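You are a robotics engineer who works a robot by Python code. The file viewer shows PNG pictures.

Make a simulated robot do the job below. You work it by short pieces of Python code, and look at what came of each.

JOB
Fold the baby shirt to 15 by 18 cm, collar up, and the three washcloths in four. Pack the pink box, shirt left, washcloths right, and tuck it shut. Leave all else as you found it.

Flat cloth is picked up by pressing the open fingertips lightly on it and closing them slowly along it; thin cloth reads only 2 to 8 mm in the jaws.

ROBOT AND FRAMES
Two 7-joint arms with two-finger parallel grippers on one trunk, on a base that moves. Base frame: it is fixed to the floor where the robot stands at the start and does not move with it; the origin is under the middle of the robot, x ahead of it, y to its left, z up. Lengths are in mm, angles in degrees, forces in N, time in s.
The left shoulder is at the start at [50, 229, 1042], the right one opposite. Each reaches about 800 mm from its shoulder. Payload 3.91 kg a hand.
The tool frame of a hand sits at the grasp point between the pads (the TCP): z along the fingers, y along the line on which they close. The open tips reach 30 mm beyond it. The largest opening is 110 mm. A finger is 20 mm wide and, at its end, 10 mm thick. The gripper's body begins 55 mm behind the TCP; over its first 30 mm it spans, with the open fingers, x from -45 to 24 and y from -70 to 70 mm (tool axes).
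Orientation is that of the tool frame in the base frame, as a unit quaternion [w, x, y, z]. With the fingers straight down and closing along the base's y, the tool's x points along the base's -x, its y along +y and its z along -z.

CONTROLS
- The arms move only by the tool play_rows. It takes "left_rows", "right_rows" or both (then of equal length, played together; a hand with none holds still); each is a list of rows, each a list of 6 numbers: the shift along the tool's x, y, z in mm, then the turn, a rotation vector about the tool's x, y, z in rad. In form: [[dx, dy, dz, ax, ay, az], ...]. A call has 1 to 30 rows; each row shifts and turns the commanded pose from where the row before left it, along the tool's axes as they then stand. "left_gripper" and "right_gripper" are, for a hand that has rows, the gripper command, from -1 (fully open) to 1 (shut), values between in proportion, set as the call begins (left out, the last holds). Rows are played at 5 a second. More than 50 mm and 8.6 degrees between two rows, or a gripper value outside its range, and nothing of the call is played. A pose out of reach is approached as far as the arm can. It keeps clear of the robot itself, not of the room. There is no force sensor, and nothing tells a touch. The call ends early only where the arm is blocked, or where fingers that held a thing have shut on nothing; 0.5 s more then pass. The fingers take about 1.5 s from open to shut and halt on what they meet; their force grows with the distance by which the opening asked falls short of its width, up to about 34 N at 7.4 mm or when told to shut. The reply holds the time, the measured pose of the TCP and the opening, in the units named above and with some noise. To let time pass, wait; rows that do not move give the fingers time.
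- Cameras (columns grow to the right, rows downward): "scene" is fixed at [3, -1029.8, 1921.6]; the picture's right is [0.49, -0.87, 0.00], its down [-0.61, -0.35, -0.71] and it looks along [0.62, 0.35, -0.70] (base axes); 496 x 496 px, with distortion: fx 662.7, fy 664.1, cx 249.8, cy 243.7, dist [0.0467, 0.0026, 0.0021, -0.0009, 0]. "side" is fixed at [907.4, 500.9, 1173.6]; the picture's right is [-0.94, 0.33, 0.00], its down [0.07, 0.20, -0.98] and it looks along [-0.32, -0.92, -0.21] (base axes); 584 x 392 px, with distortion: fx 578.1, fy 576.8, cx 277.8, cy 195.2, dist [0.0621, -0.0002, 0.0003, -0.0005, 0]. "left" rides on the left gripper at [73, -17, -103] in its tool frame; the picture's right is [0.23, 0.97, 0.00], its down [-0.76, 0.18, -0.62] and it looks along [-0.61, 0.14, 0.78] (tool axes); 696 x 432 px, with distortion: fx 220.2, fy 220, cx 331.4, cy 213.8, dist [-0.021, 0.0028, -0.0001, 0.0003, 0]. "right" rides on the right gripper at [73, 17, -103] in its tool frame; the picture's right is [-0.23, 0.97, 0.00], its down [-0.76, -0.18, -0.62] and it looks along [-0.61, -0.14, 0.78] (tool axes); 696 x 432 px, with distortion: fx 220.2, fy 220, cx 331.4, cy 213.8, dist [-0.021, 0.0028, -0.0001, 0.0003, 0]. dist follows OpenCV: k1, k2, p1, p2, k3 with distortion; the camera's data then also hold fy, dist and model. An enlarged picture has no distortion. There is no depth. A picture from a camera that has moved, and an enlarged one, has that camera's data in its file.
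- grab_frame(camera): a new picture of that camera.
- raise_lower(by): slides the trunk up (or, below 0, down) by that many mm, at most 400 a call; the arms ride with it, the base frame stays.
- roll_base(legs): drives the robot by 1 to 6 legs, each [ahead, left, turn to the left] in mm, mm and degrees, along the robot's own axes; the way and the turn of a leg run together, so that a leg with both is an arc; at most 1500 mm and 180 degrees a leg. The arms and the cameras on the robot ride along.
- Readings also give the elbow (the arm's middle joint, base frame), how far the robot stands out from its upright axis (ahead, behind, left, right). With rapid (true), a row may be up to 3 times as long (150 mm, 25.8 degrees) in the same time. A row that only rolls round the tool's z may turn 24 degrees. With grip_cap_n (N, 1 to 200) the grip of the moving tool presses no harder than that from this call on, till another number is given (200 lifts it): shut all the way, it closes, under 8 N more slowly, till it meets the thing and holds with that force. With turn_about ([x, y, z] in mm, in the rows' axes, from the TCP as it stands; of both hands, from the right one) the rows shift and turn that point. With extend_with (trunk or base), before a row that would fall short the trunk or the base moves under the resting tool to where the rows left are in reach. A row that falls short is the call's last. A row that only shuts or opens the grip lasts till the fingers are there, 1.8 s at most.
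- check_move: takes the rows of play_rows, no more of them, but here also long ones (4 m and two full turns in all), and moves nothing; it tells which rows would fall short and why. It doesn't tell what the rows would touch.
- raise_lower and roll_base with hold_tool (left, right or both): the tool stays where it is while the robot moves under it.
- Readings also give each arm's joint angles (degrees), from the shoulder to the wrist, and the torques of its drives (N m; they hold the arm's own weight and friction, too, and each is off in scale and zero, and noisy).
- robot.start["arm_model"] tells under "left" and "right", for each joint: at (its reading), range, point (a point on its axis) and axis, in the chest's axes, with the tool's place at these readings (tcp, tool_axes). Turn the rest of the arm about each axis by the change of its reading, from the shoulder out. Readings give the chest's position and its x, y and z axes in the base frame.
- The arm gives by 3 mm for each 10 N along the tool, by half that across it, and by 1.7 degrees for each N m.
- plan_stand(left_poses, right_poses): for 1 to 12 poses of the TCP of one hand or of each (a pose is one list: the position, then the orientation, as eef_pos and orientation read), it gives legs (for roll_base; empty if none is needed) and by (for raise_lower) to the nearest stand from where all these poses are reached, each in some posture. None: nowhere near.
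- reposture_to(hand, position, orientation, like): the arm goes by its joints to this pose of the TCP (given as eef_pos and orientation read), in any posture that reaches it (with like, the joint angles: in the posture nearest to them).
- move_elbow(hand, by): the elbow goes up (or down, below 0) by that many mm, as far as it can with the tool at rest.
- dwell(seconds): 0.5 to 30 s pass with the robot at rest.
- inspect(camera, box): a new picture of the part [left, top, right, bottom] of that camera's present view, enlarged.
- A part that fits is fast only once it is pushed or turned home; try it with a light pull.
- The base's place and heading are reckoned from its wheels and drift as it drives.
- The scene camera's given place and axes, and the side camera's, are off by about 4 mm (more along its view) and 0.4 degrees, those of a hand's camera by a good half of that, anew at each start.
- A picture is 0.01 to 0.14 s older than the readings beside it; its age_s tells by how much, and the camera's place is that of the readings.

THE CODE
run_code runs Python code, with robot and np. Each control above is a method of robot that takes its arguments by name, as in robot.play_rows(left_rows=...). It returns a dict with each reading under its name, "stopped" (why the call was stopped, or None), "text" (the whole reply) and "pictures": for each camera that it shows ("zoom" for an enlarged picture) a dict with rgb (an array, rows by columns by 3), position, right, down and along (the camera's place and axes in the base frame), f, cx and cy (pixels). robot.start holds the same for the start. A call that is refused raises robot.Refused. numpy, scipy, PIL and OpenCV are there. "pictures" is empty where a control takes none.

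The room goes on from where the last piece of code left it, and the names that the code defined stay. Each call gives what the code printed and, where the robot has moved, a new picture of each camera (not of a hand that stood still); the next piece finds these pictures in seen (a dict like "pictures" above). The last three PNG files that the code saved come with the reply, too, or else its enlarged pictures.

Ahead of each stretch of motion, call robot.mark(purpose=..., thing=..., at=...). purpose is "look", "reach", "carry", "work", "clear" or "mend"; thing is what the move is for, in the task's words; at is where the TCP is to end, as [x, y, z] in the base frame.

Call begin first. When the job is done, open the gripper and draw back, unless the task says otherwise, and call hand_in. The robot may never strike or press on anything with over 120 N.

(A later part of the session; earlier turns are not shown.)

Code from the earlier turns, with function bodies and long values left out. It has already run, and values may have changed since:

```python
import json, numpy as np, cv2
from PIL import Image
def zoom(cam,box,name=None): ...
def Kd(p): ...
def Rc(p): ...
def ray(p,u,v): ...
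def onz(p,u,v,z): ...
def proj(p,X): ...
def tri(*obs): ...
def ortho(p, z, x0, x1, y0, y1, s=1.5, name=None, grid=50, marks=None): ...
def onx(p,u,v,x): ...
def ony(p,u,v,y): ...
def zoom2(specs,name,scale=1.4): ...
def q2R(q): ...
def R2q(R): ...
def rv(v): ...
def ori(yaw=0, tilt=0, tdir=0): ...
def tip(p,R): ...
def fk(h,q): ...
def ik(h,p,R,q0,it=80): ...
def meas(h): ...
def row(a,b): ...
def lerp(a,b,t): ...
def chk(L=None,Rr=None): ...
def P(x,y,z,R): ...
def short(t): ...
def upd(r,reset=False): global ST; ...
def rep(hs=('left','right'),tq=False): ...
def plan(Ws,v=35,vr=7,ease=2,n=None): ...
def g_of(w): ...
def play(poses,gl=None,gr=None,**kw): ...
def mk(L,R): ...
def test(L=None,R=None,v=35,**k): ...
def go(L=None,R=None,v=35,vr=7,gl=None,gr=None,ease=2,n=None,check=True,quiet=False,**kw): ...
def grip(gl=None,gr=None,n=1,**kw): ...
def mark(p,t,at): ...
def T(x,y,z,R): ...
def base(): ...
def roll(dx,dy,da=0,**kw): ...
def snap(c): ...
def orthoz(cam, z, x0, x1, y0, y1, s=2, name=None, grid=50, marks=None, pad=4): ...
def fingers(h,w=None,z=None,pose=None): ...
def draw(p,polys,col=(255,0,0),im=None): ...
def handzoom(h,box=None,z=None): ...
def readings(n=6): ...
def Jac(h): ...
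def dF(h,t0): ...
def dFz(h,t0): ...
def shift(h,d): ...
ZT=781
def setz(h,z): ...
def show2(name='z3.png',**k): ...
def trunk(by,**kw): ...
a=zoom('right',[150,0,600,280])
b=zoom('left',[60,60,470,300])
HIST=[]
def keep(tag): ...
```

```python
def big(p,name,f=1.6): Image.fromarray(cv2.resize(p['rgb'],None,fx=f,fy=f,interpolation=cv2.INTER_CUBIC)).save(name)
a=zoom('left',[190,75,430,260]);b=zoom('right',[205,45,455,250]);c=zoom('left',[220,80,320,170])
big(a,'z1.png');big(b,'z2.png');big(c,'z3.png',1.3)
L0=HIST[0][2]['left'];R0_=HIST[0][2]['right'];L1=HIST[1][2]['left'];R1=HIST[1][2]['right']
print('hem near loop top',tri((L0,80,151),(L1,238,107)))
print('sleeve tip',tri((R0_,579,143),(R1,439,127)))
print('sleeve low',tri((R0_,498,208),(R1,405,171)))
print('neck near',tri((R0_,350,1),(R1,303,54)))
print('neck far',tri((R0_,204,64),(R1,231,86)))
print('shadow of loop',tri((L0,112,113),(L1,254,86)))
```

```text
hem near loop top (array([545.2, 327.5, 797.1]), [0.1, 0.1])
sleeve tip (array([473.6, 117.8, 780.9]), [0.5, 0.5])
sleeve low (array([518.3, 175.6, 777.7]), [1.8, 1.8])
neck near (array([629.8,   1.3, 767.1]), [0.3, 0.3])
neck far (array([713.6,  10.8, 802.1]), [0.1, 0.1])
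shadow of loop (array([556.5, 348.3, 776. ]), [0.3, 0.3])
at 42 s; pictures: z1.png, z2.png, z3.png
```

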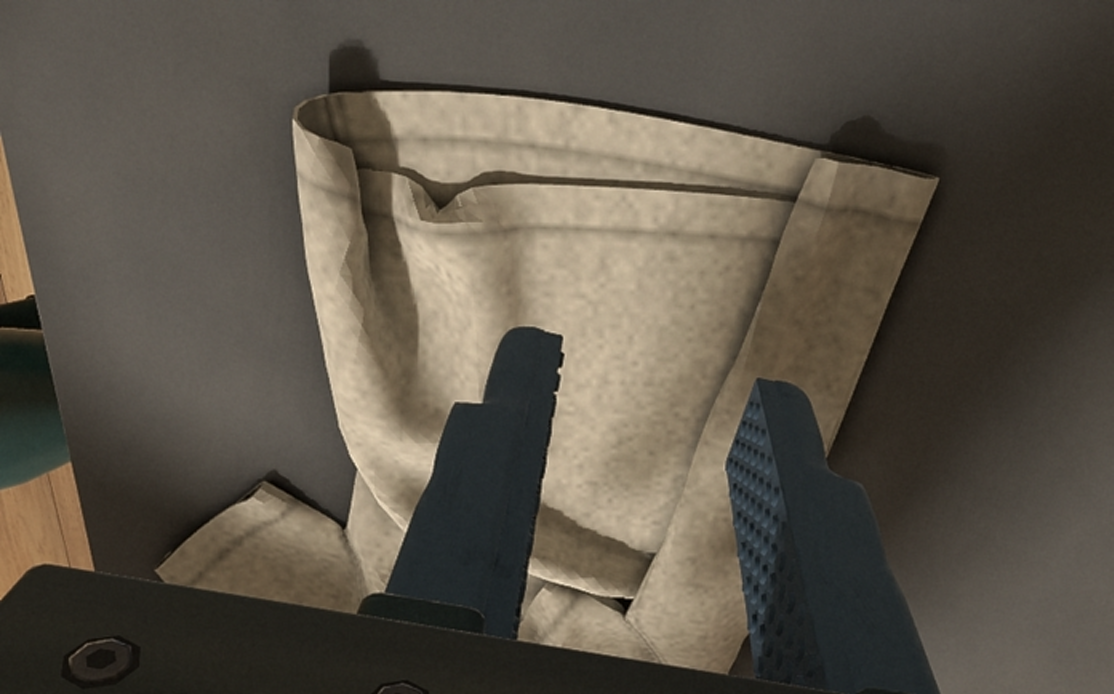

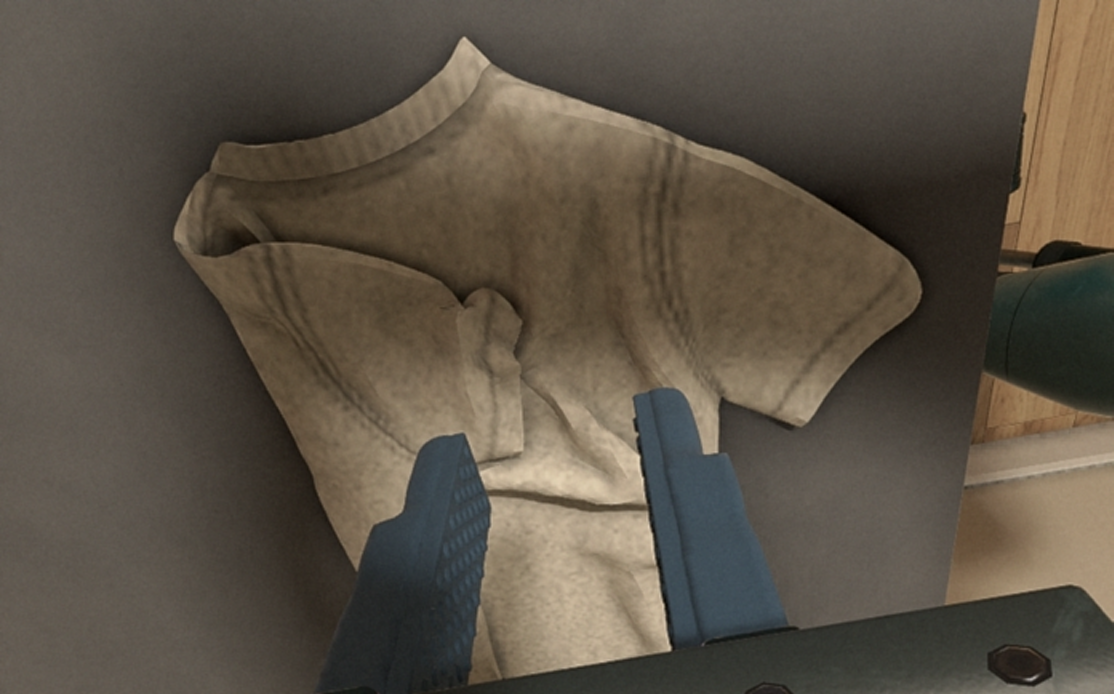

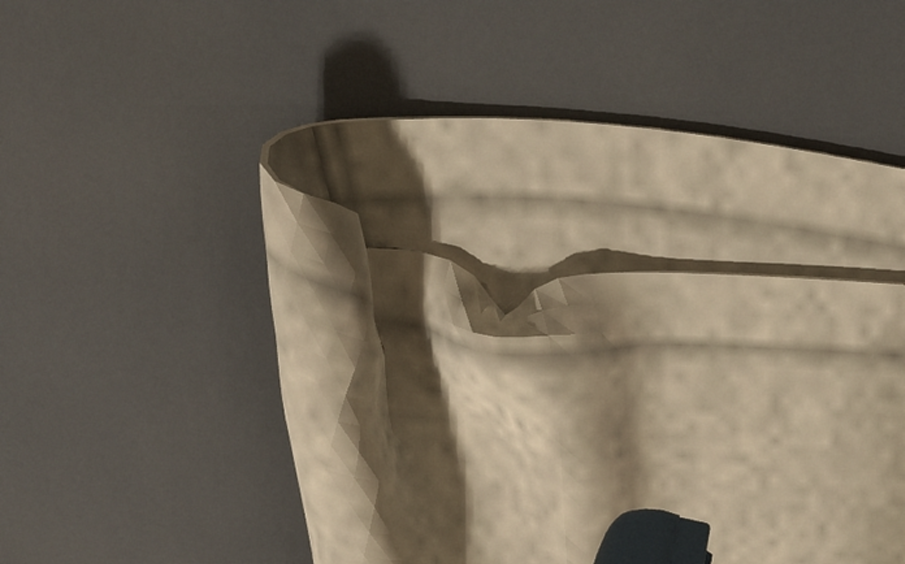

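```python
mark('reach','baby shirt',[510,115,811])
go(L=[T(570,316,865,ori(-90)),T(557,312,822,ori(-90))],R=[T(525,108,865,ori(90)),T(510,115,815,ori(90))],v=[35,20],gl=46,gr=32)
keep('hover near')
show2(z=ZT+3)
```

```text
left t 44.3 tcp [557.1 312.8 851.6] tip [557.1 312.7 821.6] err [ 0.1  0.8 -0.4] 0.3 w 46.1 elb [ 476.  597. 1104.] q [  99   48 -107  127   88  -78  -12] 
right t 44.3 tcp [510.5 114.  845.3] tip [510.7 113.9 815.3] err [ 0.5 -1.   0.3] 0.5 w 30.8 elb [ 550. -171. 1120.] q [  99   21 -107  124   90  -74   12]
at 44 s; pictures: scene, right, left, side, z3.png
```

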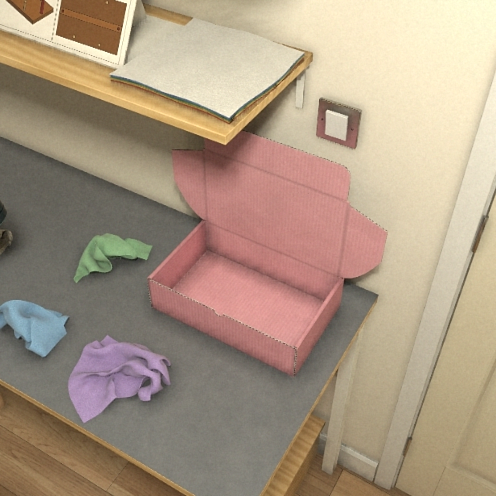

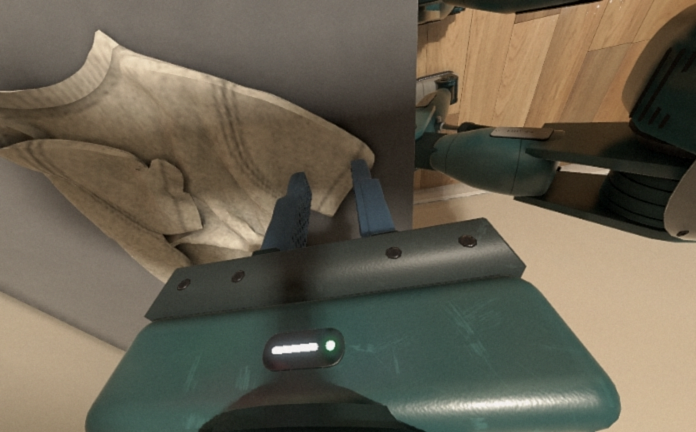

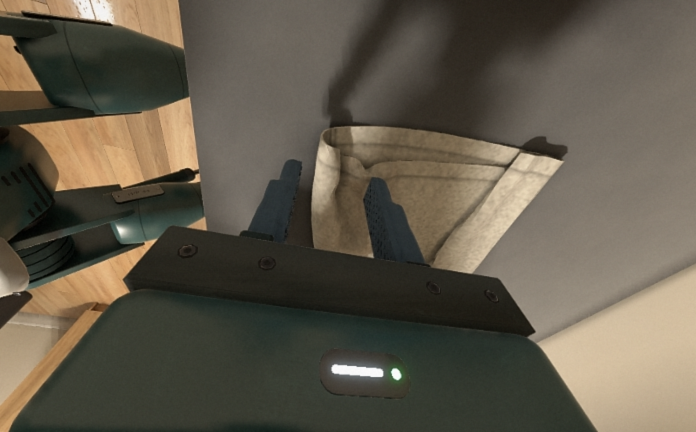

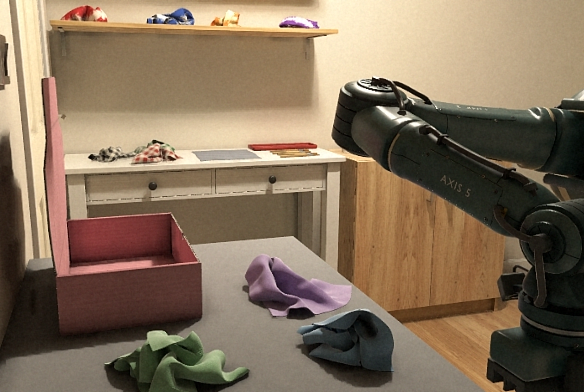

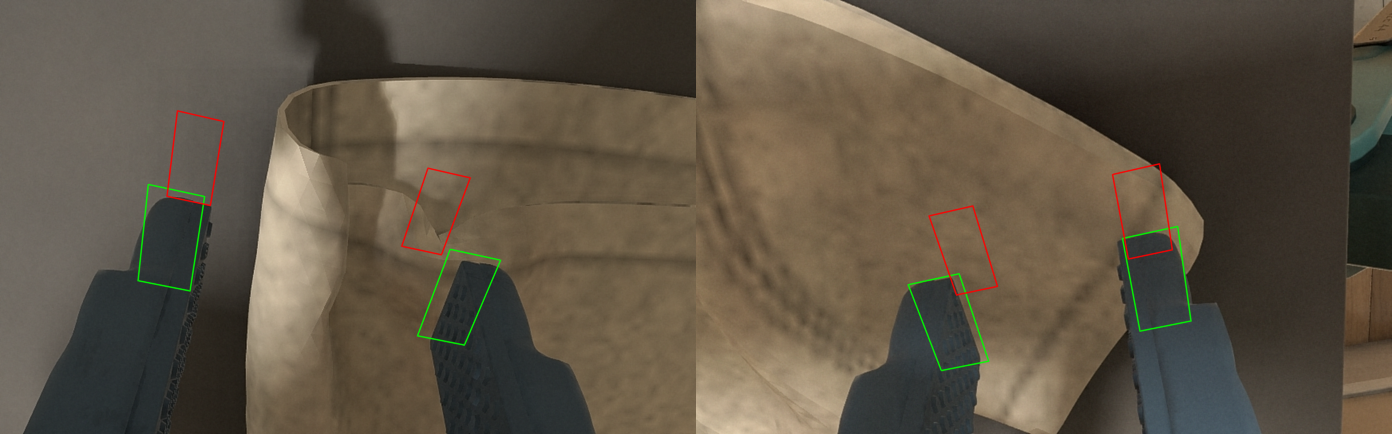

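```python
go(L=[T(556,312,784,ori(-90))],R=[T(512,118,779.5,ori(90))],v=9,gl=39)
for wl,wr in((29,24),(19,16),(0,0)):
    grip(wl,wr)
rep()
show2()
```

```text
left t 45.8 tcp [556.4 312.8 814.9] tip [556.5 312.7 784.9] err [0.4 0.8 0.9] 0.4 w 39.0 elb [ 482.  592. 1089.] q [  96   47 -111  126   83  -74  -11] 
right t 45.8 tcp [512.1 117.2 812.1] tip [512.3 117.1 782.1] err [ 0.1 -0.8  2.6] 0.5 w 30.8 elb [ 554. -164. 1098.] q [  96   19 -110  122   85  -72   12] 
left t 53.0 tcp [555.9 312.9 814.5] tip [555.9 312.9 784.5] err [-0.1  0.9  0.5] 0.2 w 2.5 elb [ 482.  592. 1089.] q [  96   47 -111  126   83  -74  -11] 
right t 53.0 tcp [512.4 117.5 812.1] tip [512.4 117.5 782.1] err [ 0.4 -0.5  2.6] 0.1 w 2.3 elb [ 554. -164. 1097.] q [  96   19 -110  122   85  -72   12]
at 53 s; pictures: scene, right, left, side, z3.png
```

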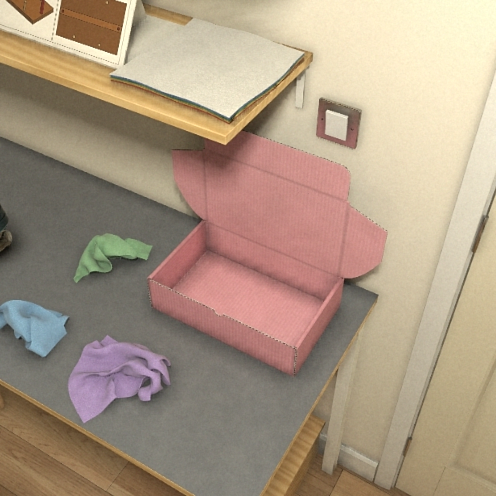

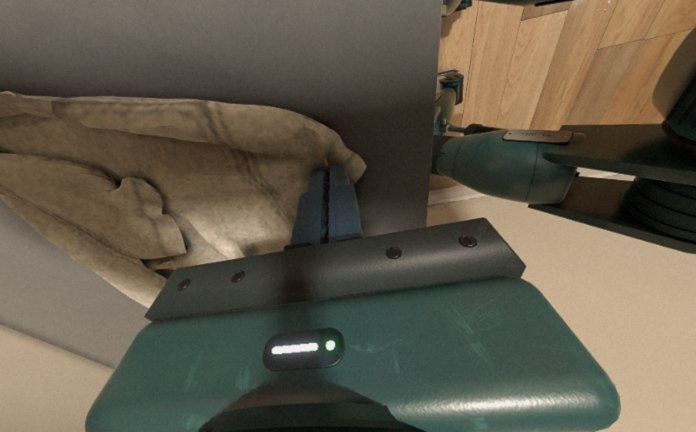

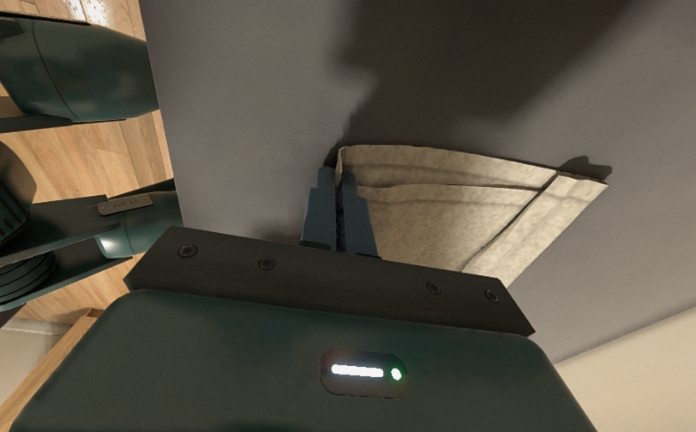

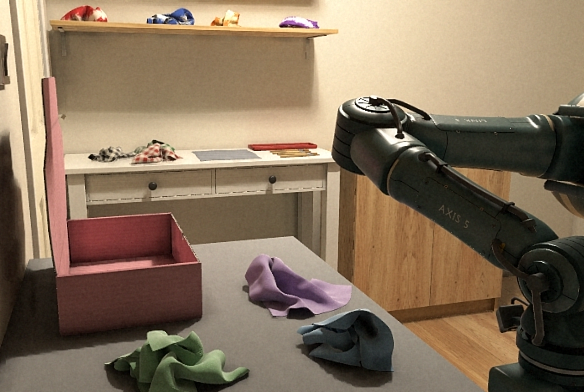

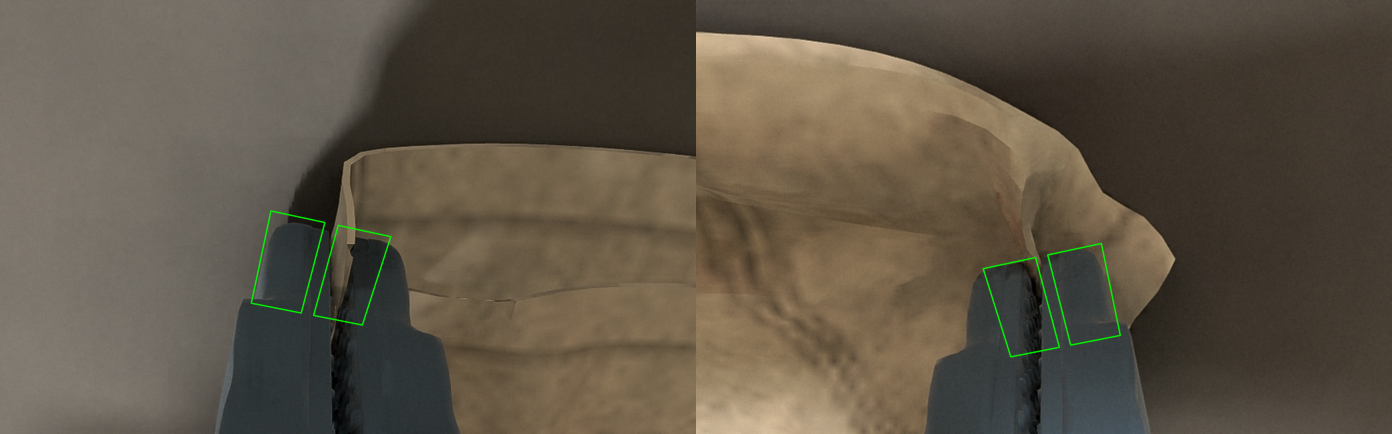

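```python
mark('work','baby shirt',[690,103,835])
go(L=[T(560,338,808,ori(-90))],R=[T(516,103,818,ori(90))],v=9,quiet=True)
rep(tq=True)
def both(z,box,s=2,hs=('left','right')):
    for h,n in zip(hs,('o1.png','o2.png')): orthoz(h,z,*box,s,n)
keep('stretch')
both(ZT+8,(430,850,-80,420))
```

```text
left t 54.9 tcp [560.  338.5 838.8] tip [560.1 338.5 808.8] err [0.  0.5 0.8] 0.2 w 2.5 elb [ 459.  613. 1098.] q [  99   53 -110  127   87  -77  -16] [10.17, -0.93, 5.12, 0.09, -0.13, -0.08, 0.06]
right t 54.9 tcp [516.4 102.1 848.8] tip [516.4 102.1 818.8] err [ 0.4 -0.9  0.8] 0.1 w 2.2 elb [ 545. -187. 1117.] q [ 100   24 -106  125   90  -75   10] [11.92, -0.32, 5.58, -0.34, 0.14, -0.24, -0.1]
at 55 s; pictures: scene, right, left, side, o1.png, o2.png
```

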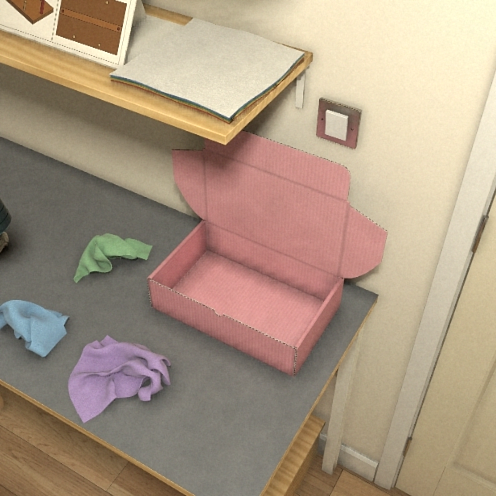

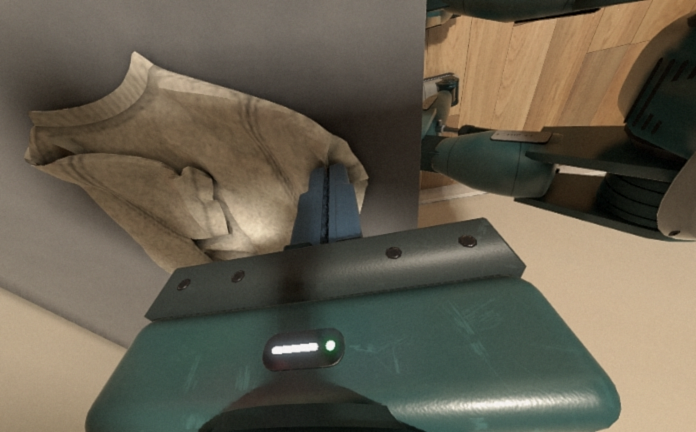

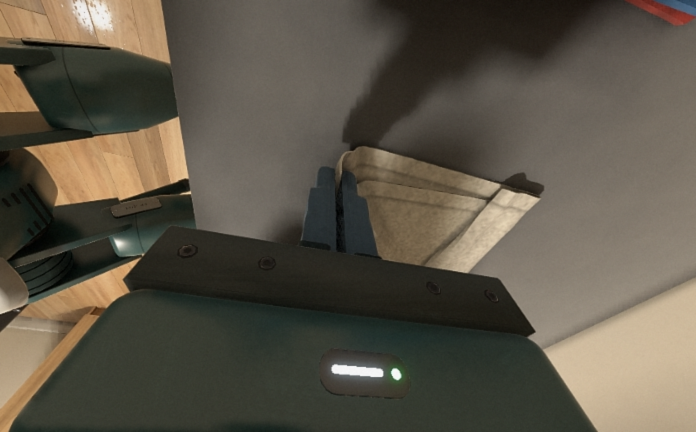

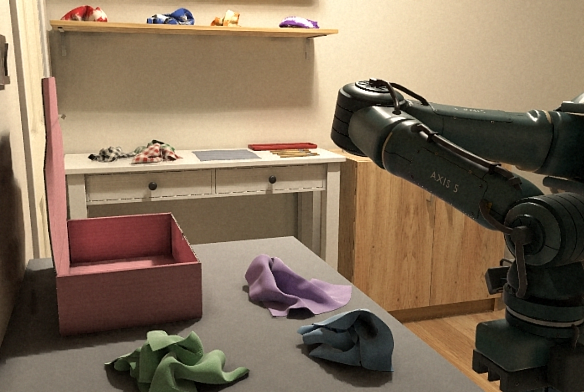

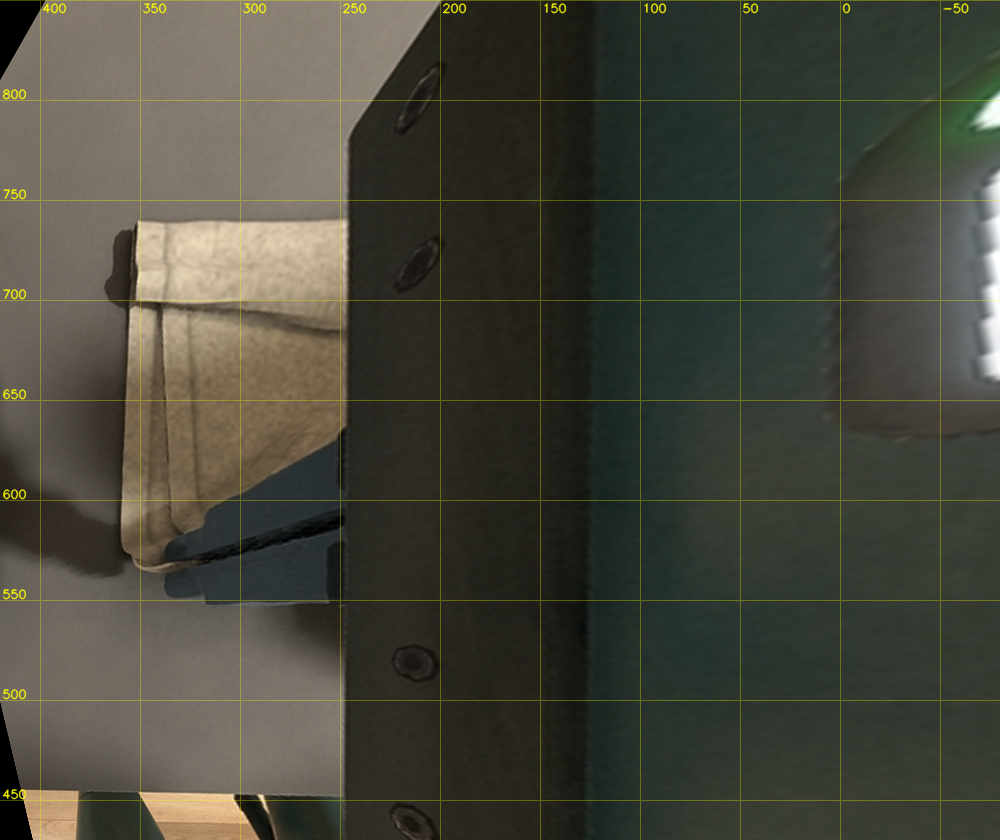

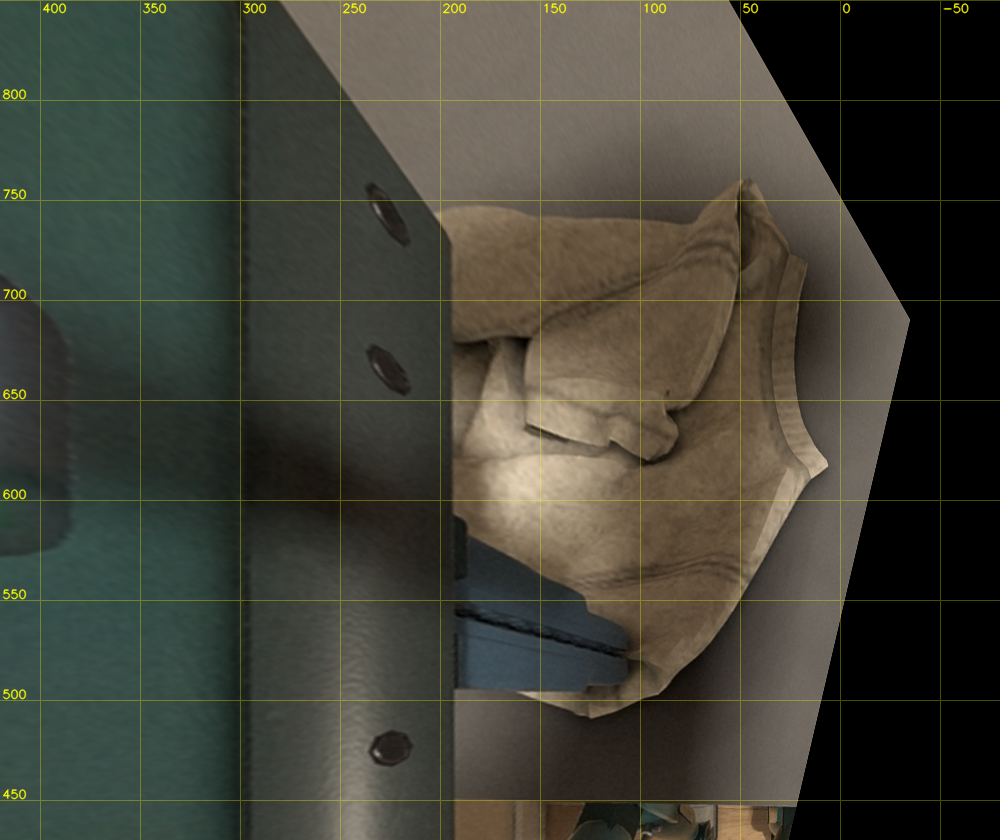

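```python
go(L=[T(576,341,818,ori(-90,6,180)),T(596,342,821,ori(-90,14,180)),T(613,342,812,ori(-90,22,180)),T(624,342,797,ori(-90,28,180))],
   R=[T(550,103,846,ori(90,6,180)),T(595,103,857,ori(90,14,180)),T(636,103,842,ori(90,22,180)),T(665,103,808,ori(90,28,180))],v=14)
keep('fold2')
both(ZT+12,(500,850,-50,420))
```

```text
left t 58.5 tcp [638.6 343.  823.8] tip [624.5 342.9 797.3] err [0.5 1.  0.3] 0.3 w 2.5 elb [ 520.  544. 1075.] q [  92   36 -108   84  114  -93  -44] 
right t 58.5 tcp [678.8 103.  835.1] tip [664.9 103.  808.5] err [-0.3  0.   0.6] 0.5 w 2.2 elb [ 565. -113. 1059.] q [  88   10 -101   61  115  -97  -40]
at 59 s; pictures: scene, right, left, side, o1.png, o2.png
```

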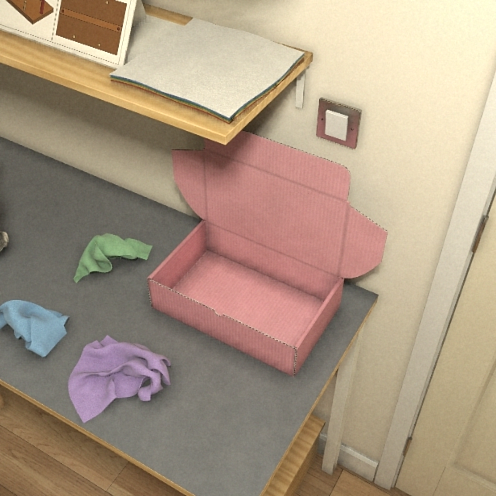

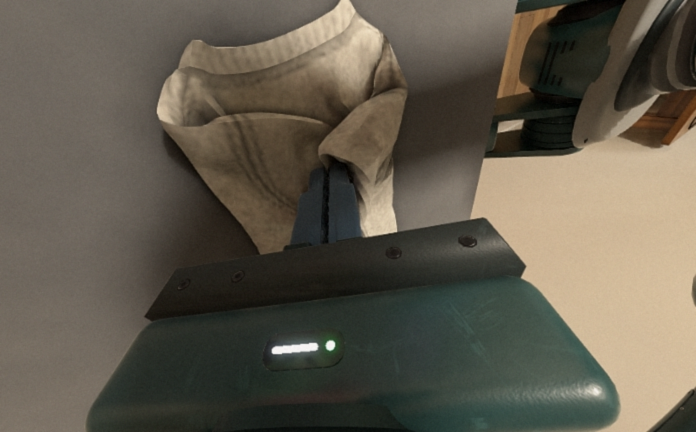

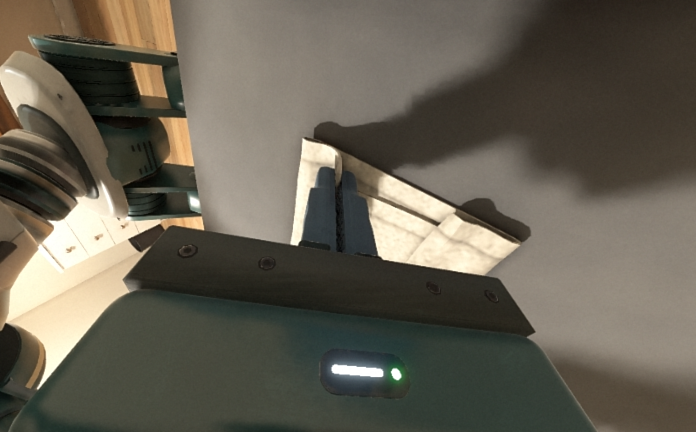

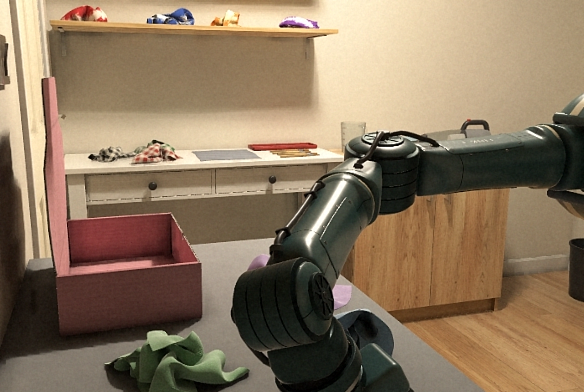

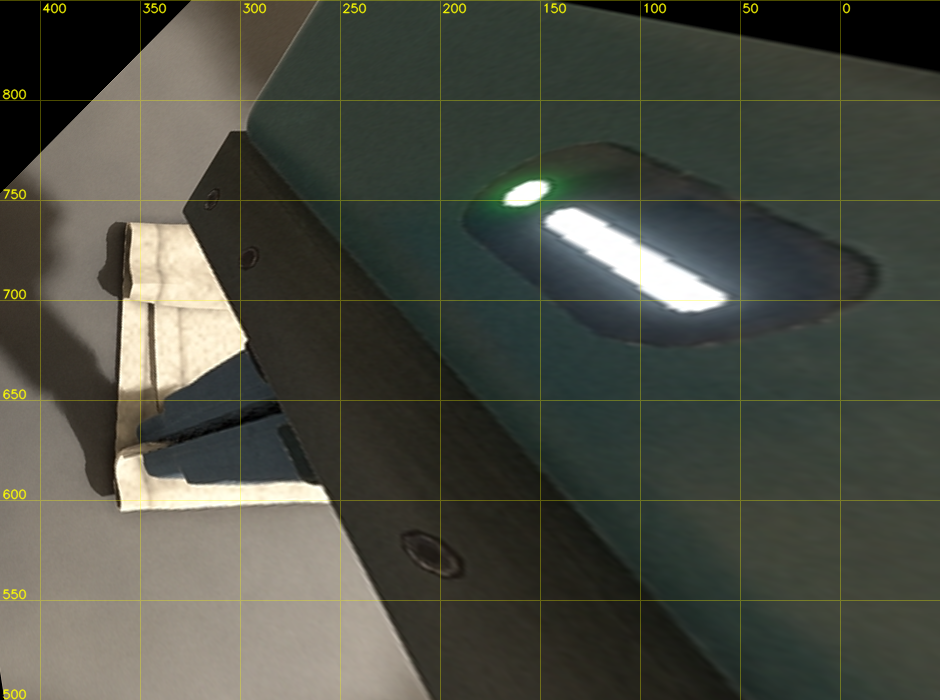

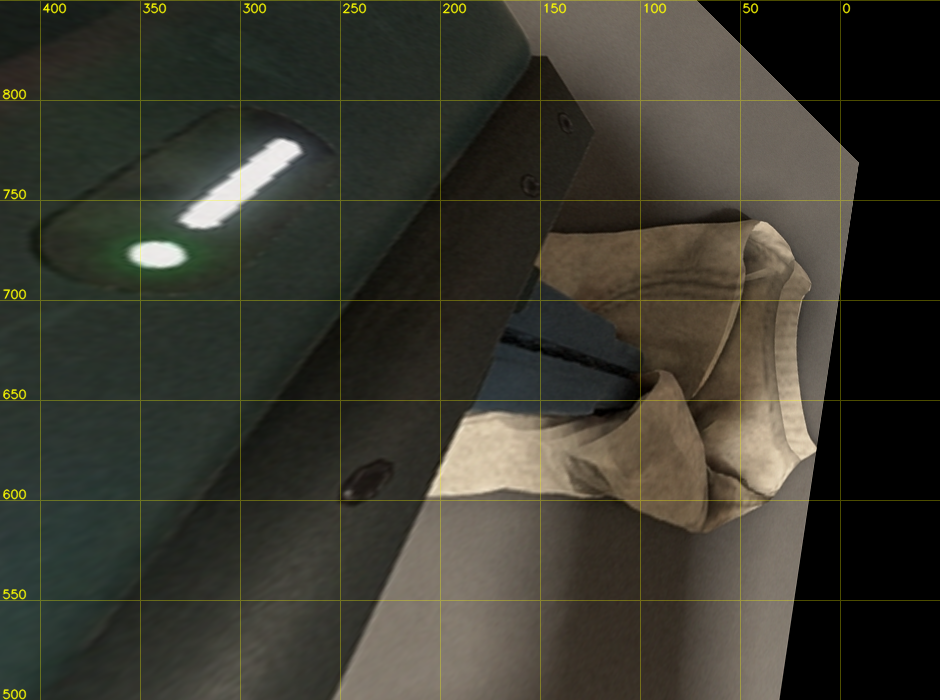

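```python
go(L=[T(620,342,787,ori(-90,28,180))],R=[T(656,103,793,ori(90,28,180))],v=8)
a=zoom('right',[140,0,440,260]);big(a,'z1.png',1.3)
mark('clear','baby shirt',[690,90,960])
go(L=[T(622,342,793,ori(-90,28,180))],R=[T(658,103,799,ori(90,28,180))],gl=16,gr=16,n=3)
go(L=[T(645,342,815,ori(-90,26,180)),T(655,335,930,ori(-90,5,180))],R=[T(685,103,825,ori(90,26,180)),T(690,80,940,ori(90,5,180))],v=[12,35],gl=26,gr=26)
keep('after fold2')
both(ZT+12,(500,850,-50,420))
```

```text
left t 60.1 tcp [634.5 343.  814.2] tip [620.4 342.9 787.7] err [0.4 1.  0.7] 0.2 w 2.5 elb [ 519.  545. 1071.] q [  91   36 -108   85  113  -92  -44] 
right t 60.1 tcp [670.3 103.4 820.2] tip [656.3 103.3 793.7] err [0.2 0.4 0.7] 0.3 w 2.2 elb [ 565. -115. 1055.] q [  88   10 -103   63  116  -95  -39] 
left t 62.1 tcp [635.9 343.5 819.1] tip [621.8 343.4 792.6] err [-0.2  1.5 -0.4] 0.3 w 15.5 elb [ 519.  545. 1073.] q [  92   36 -108   85  114  -92  -44] 
right t 62.1 tcp [672.2 102.7 825.6] tip [658.1 102.6 799.1] err [ 0.1 -0.3  0.1] 0.2 w 16.2 elb [ 565. -115. 1057.] q [  88   10 -103   62  116  -95  -40] 
left t 64.7 tcp [657.4 335.8 960.1] tip [654.7 335.8 930.2] err [-0.2  0.8  0.2] 0.3 w 25.5 elb [ 488.  572. 1148.] q [ 109   42 -101   99  108  -92  -34] 
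right t 64.7 tcp [692.2  80.3 970.7] tip [689.7  80.3 940.8] err [-0.4  0.3  0.8] 0.2 w 26.2 elb [ 542. -170. 1155.] q [107  20 -98  82 110 -92 -30]
at 65 s; pictures: scene, right, left, side, z1.png, o1.png, o2.png
```

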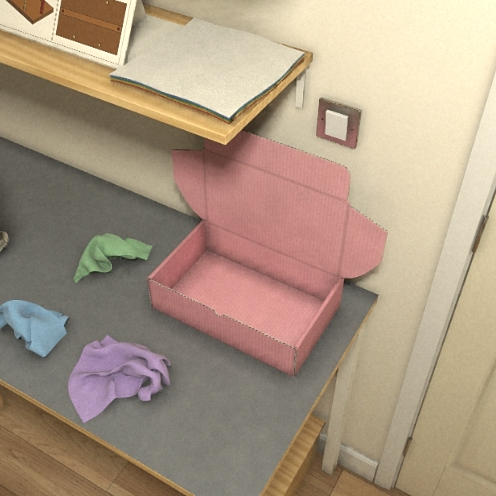

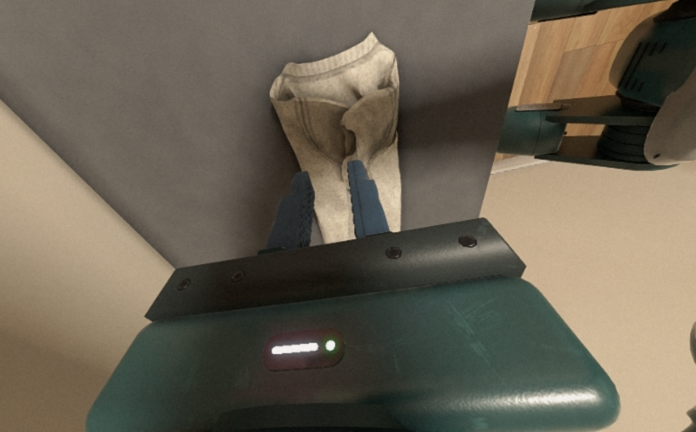

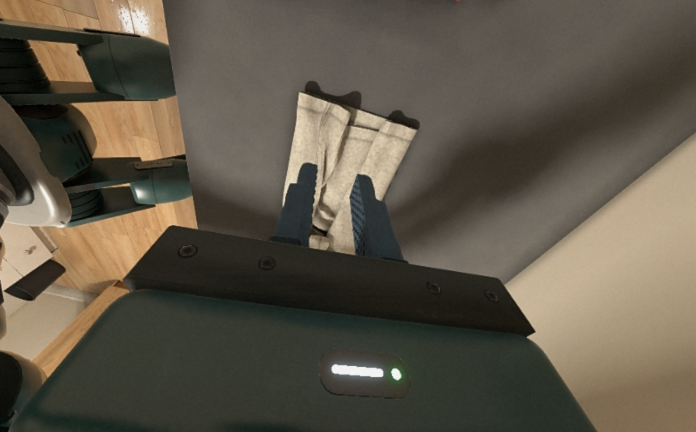

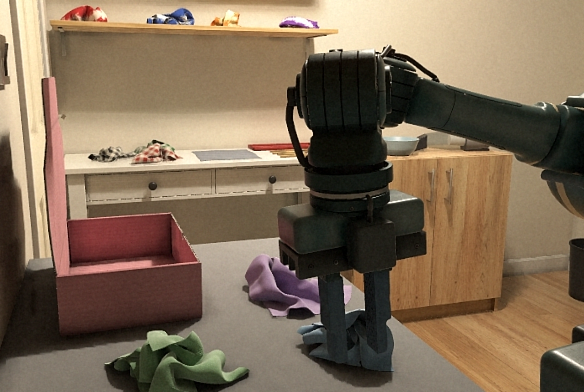

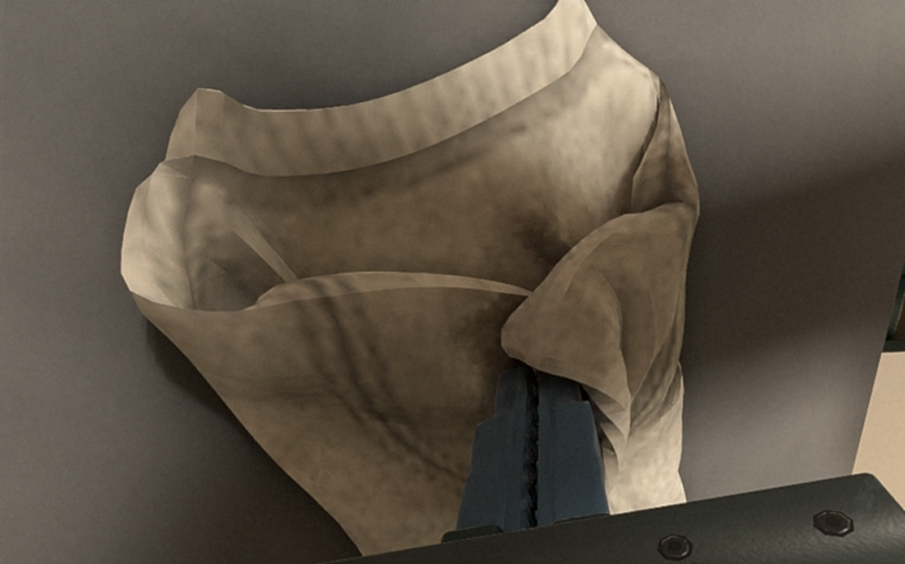

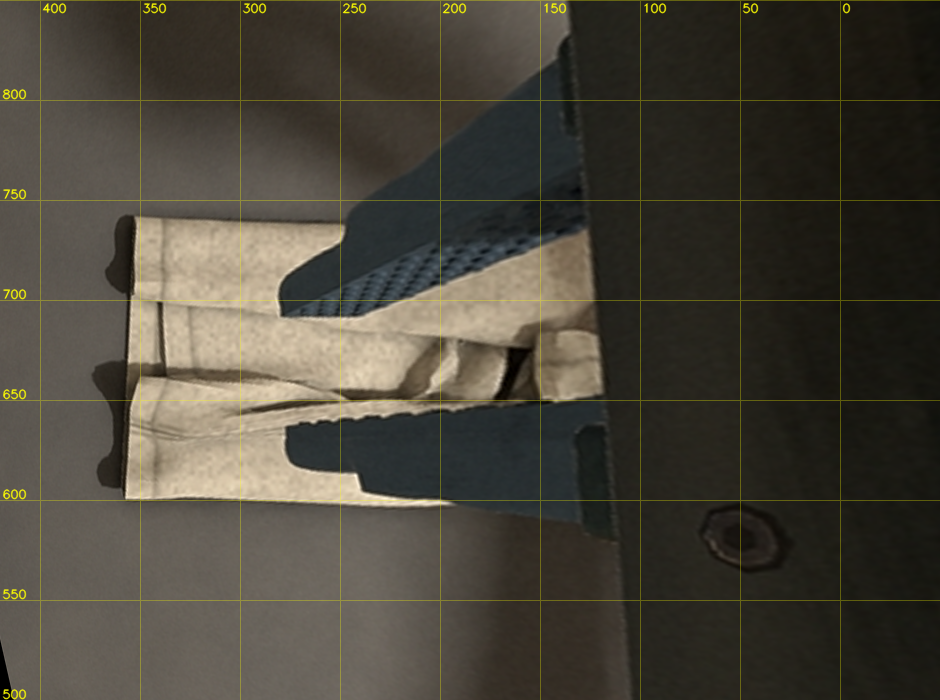

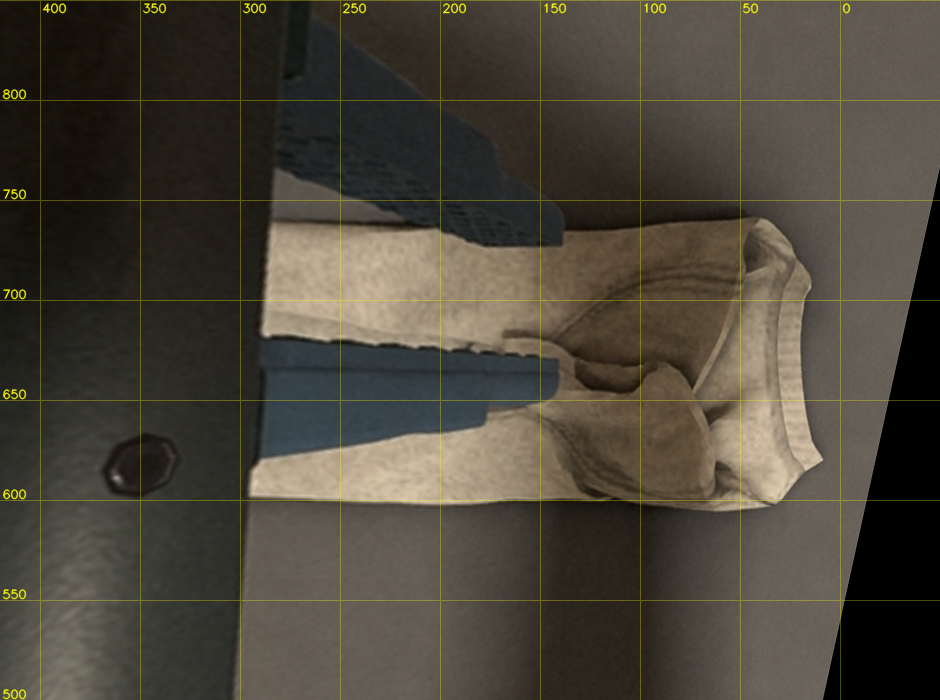

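```python
def test_from(db,L,R):
    # as if the base were shifted by db: the hands ride along, so shift the targets back
    f=lambda W:None if W is None else [(p-np.array([db[0],db[1],0]),R_) for p,R_ in W]
    return test(f(L),f(R))
for db in((25,45),(35,35),(20,60)):
  for tl in (3,8):
    Lw=[T(600,360,900,ori(-30,tl,0)),T(611,342,825,ori(0,tl,0)),T(611,342,780,ori(0,tl,0)),T(611,290,860,ori(0,tl,0)),T(611,185,900,ori(0,tl,0)),T(611,95,870,ori(0,tl,0)),T(611,56,805,ori(0,tl,0))]
    Rw=[T(745,260,900,ori(150)),T(729,339,825,ori(179)),T(729,339,780,ori(179)),T(729,290,860,ori(179)),T(728,185,900,ori(179)),T(727,95,870,ori(179)),T(727,56,805,ori(179))]
    print(db,tl,test_from(db,Lw,Rw)[:260])
```

```text
(25, 45) 3 every row is in reach
(25, 45) 8 every row is in reach
(35, 35) 3 every row is in reach
(35, 35) 8 every row is in reach
(20, 60) 3 every row is in reach
(20, 60) 8 every row is in reach
at 65 s; pictures: scene, side
```

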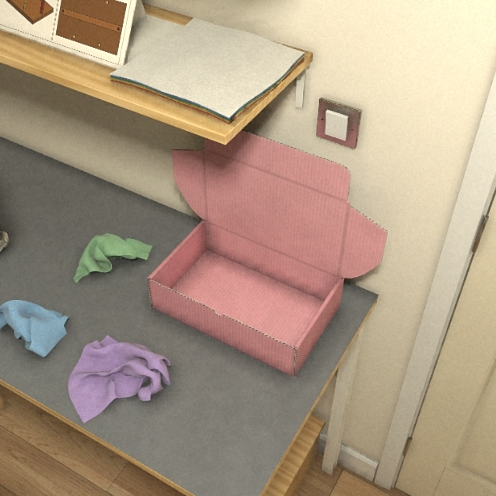

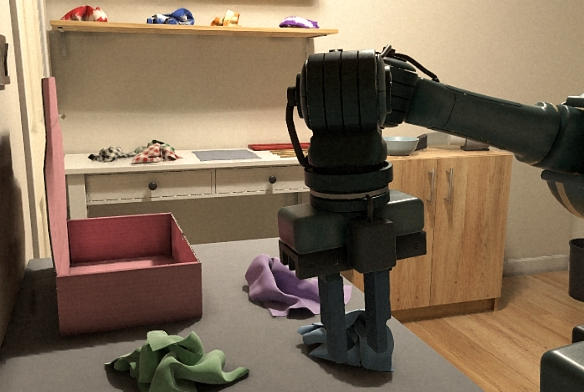

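```python
mark('reach','baby shirt',[611,342,811])
roll(27,45)
go(L=[T(600,362,890,ori(-35,7,0)),T(610,342,825,ori(0,7,0))],R=[T(752,255,890,ori(150)),T(731,339,825,ori(179))],v=38,gl=36,gr=36)
keep('hover hem')
show2(z=ZT+3)
both(ZT+8,(540,800,-20,420),2.5)
```

```text
base [229.9 193.2   0. ] [232.8, 194.2, 1072.5]
left t 69.7 tcp [606.1 341.7 854.1] tip [609.7 341.8 824.3] err [-0.2 -0.3 -0.7] 0.2 w 35.5 elb [ 516.  623. 1123.] q [ 104   44 -112  126   84  -74   82] 
right t 69.7 tcp [730.8 338.7 854.4] tip [730.9 338.6 824.4] err [-0.2 -0.3 -0.6] 0.3 w 36.2 elb [ 569.   87. 1069.] q [  90  -20  -97   42   95  -85 -118]
at 70 s; pictures: scene, right, left, side, z3.png, o1.png, o2.png
```

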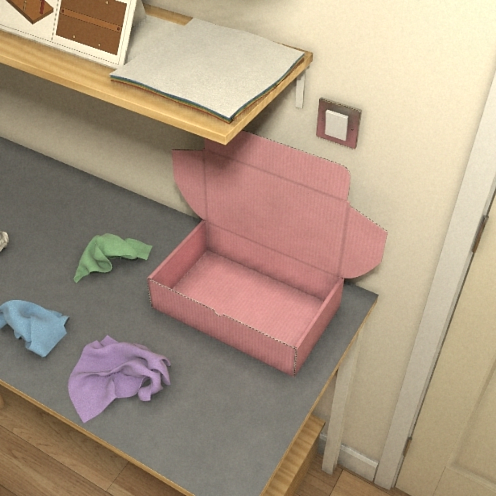

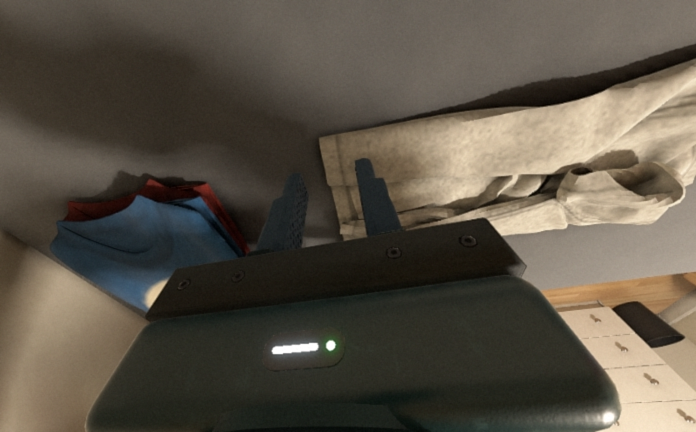

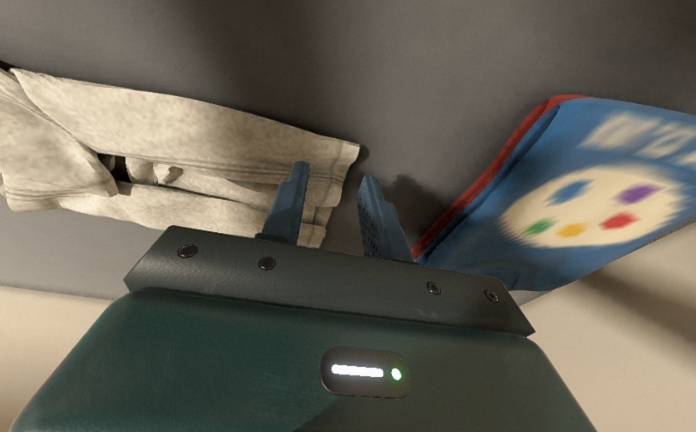

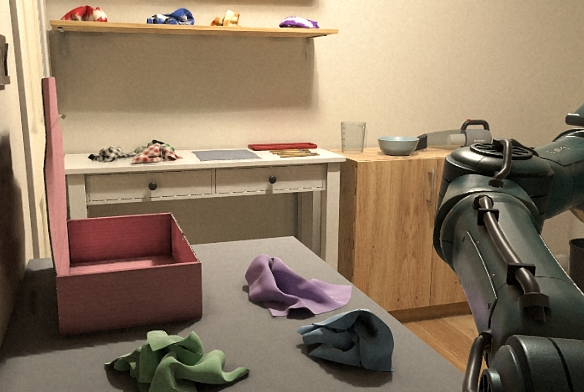

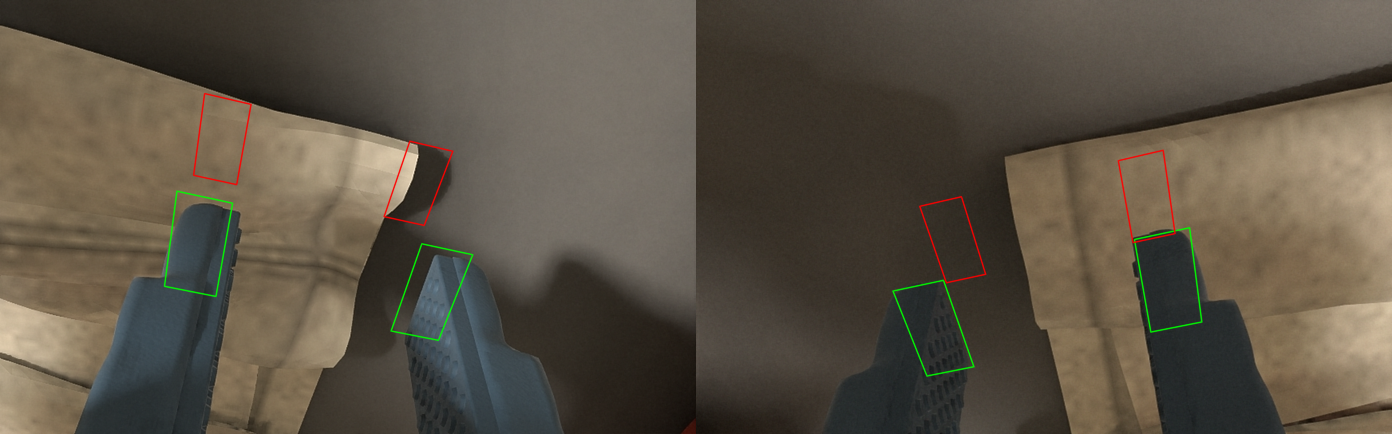

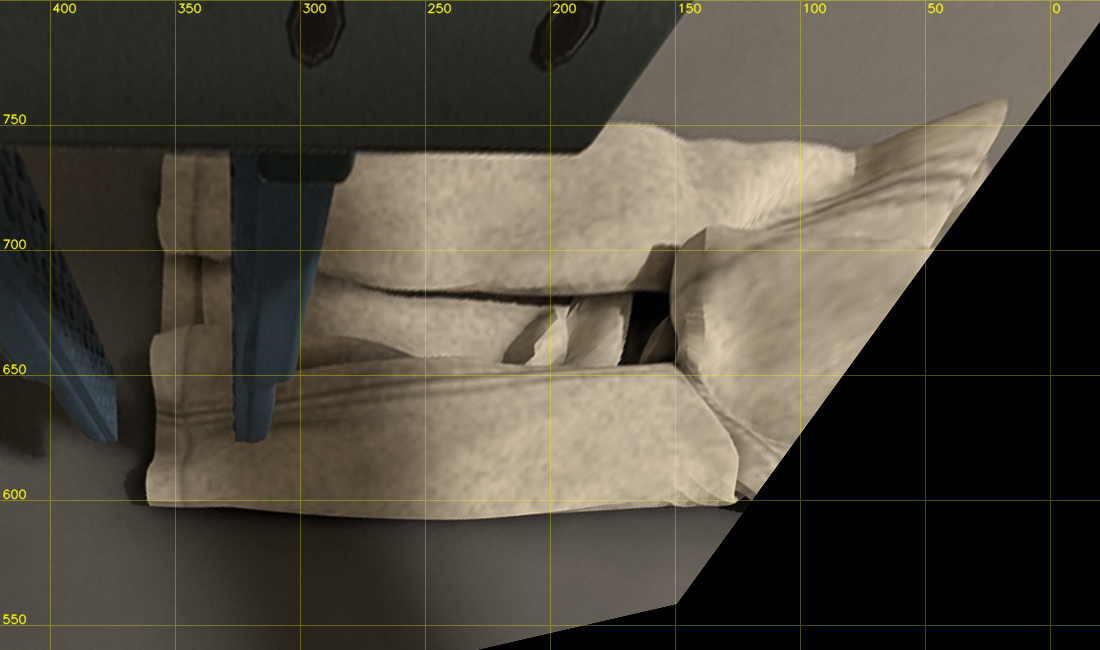

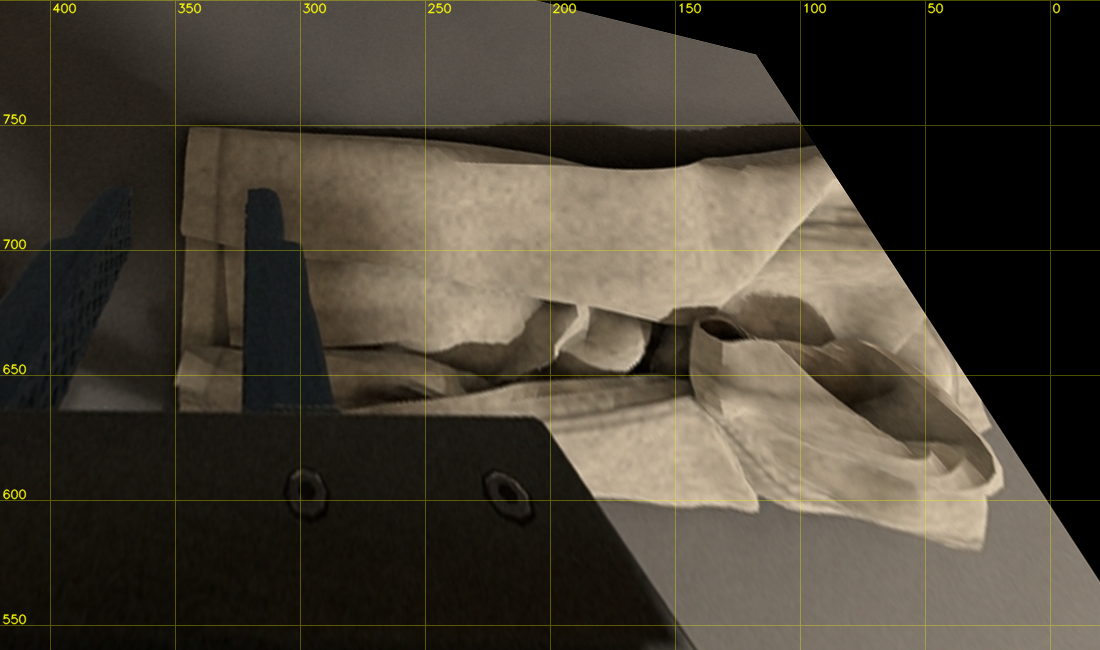

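```python
go(L=[T(611,346,780.5,ori(0,5,0))],R=[T(735,329.5,779.5,ori(179))],v=10)
for w in(27,18,0): grip(w,w)
rep()
show2()
```

```text
left t 71.5 tcp [607.9 345.2 813. ] tip [610.5 345.  783.1] err [-0.5 -0.8  2.6] 0.4 w 35.4 elb [ 521.  621. 1101.] q [  99   43 -114  123   80  -70   81] 
right t 71.5 tcp [734.9 331.  814.2] tip [735.  330.8 784.2] err [-0.1  1.5  4.7] 0.5 w 35.9 elb [ 568.   86. 1050.] q [  86  -19 -101   40   95  -81 -120] 
left t 78.1 tcp [607.8 344.3 813.4] tip [610.5 344.1 783.5] err [-0.6 -1.7  3. ] 0.4 w 3.9 elb [ 521.  621. 1101.] q [  99   43 -114  123   80  -70   81] 
right t 78.1 tcp [735.3 327.6 814.3] tip [735.4 327.4 784.3] err [ 0.3 -1.9  4.8] 0.5 w 3.9 elb [ 569.   84. 1050.] q [  86  -19 -101   41   95  -81 -119]
at 78 s; pictures: scene, right, left, side, z3.png
```

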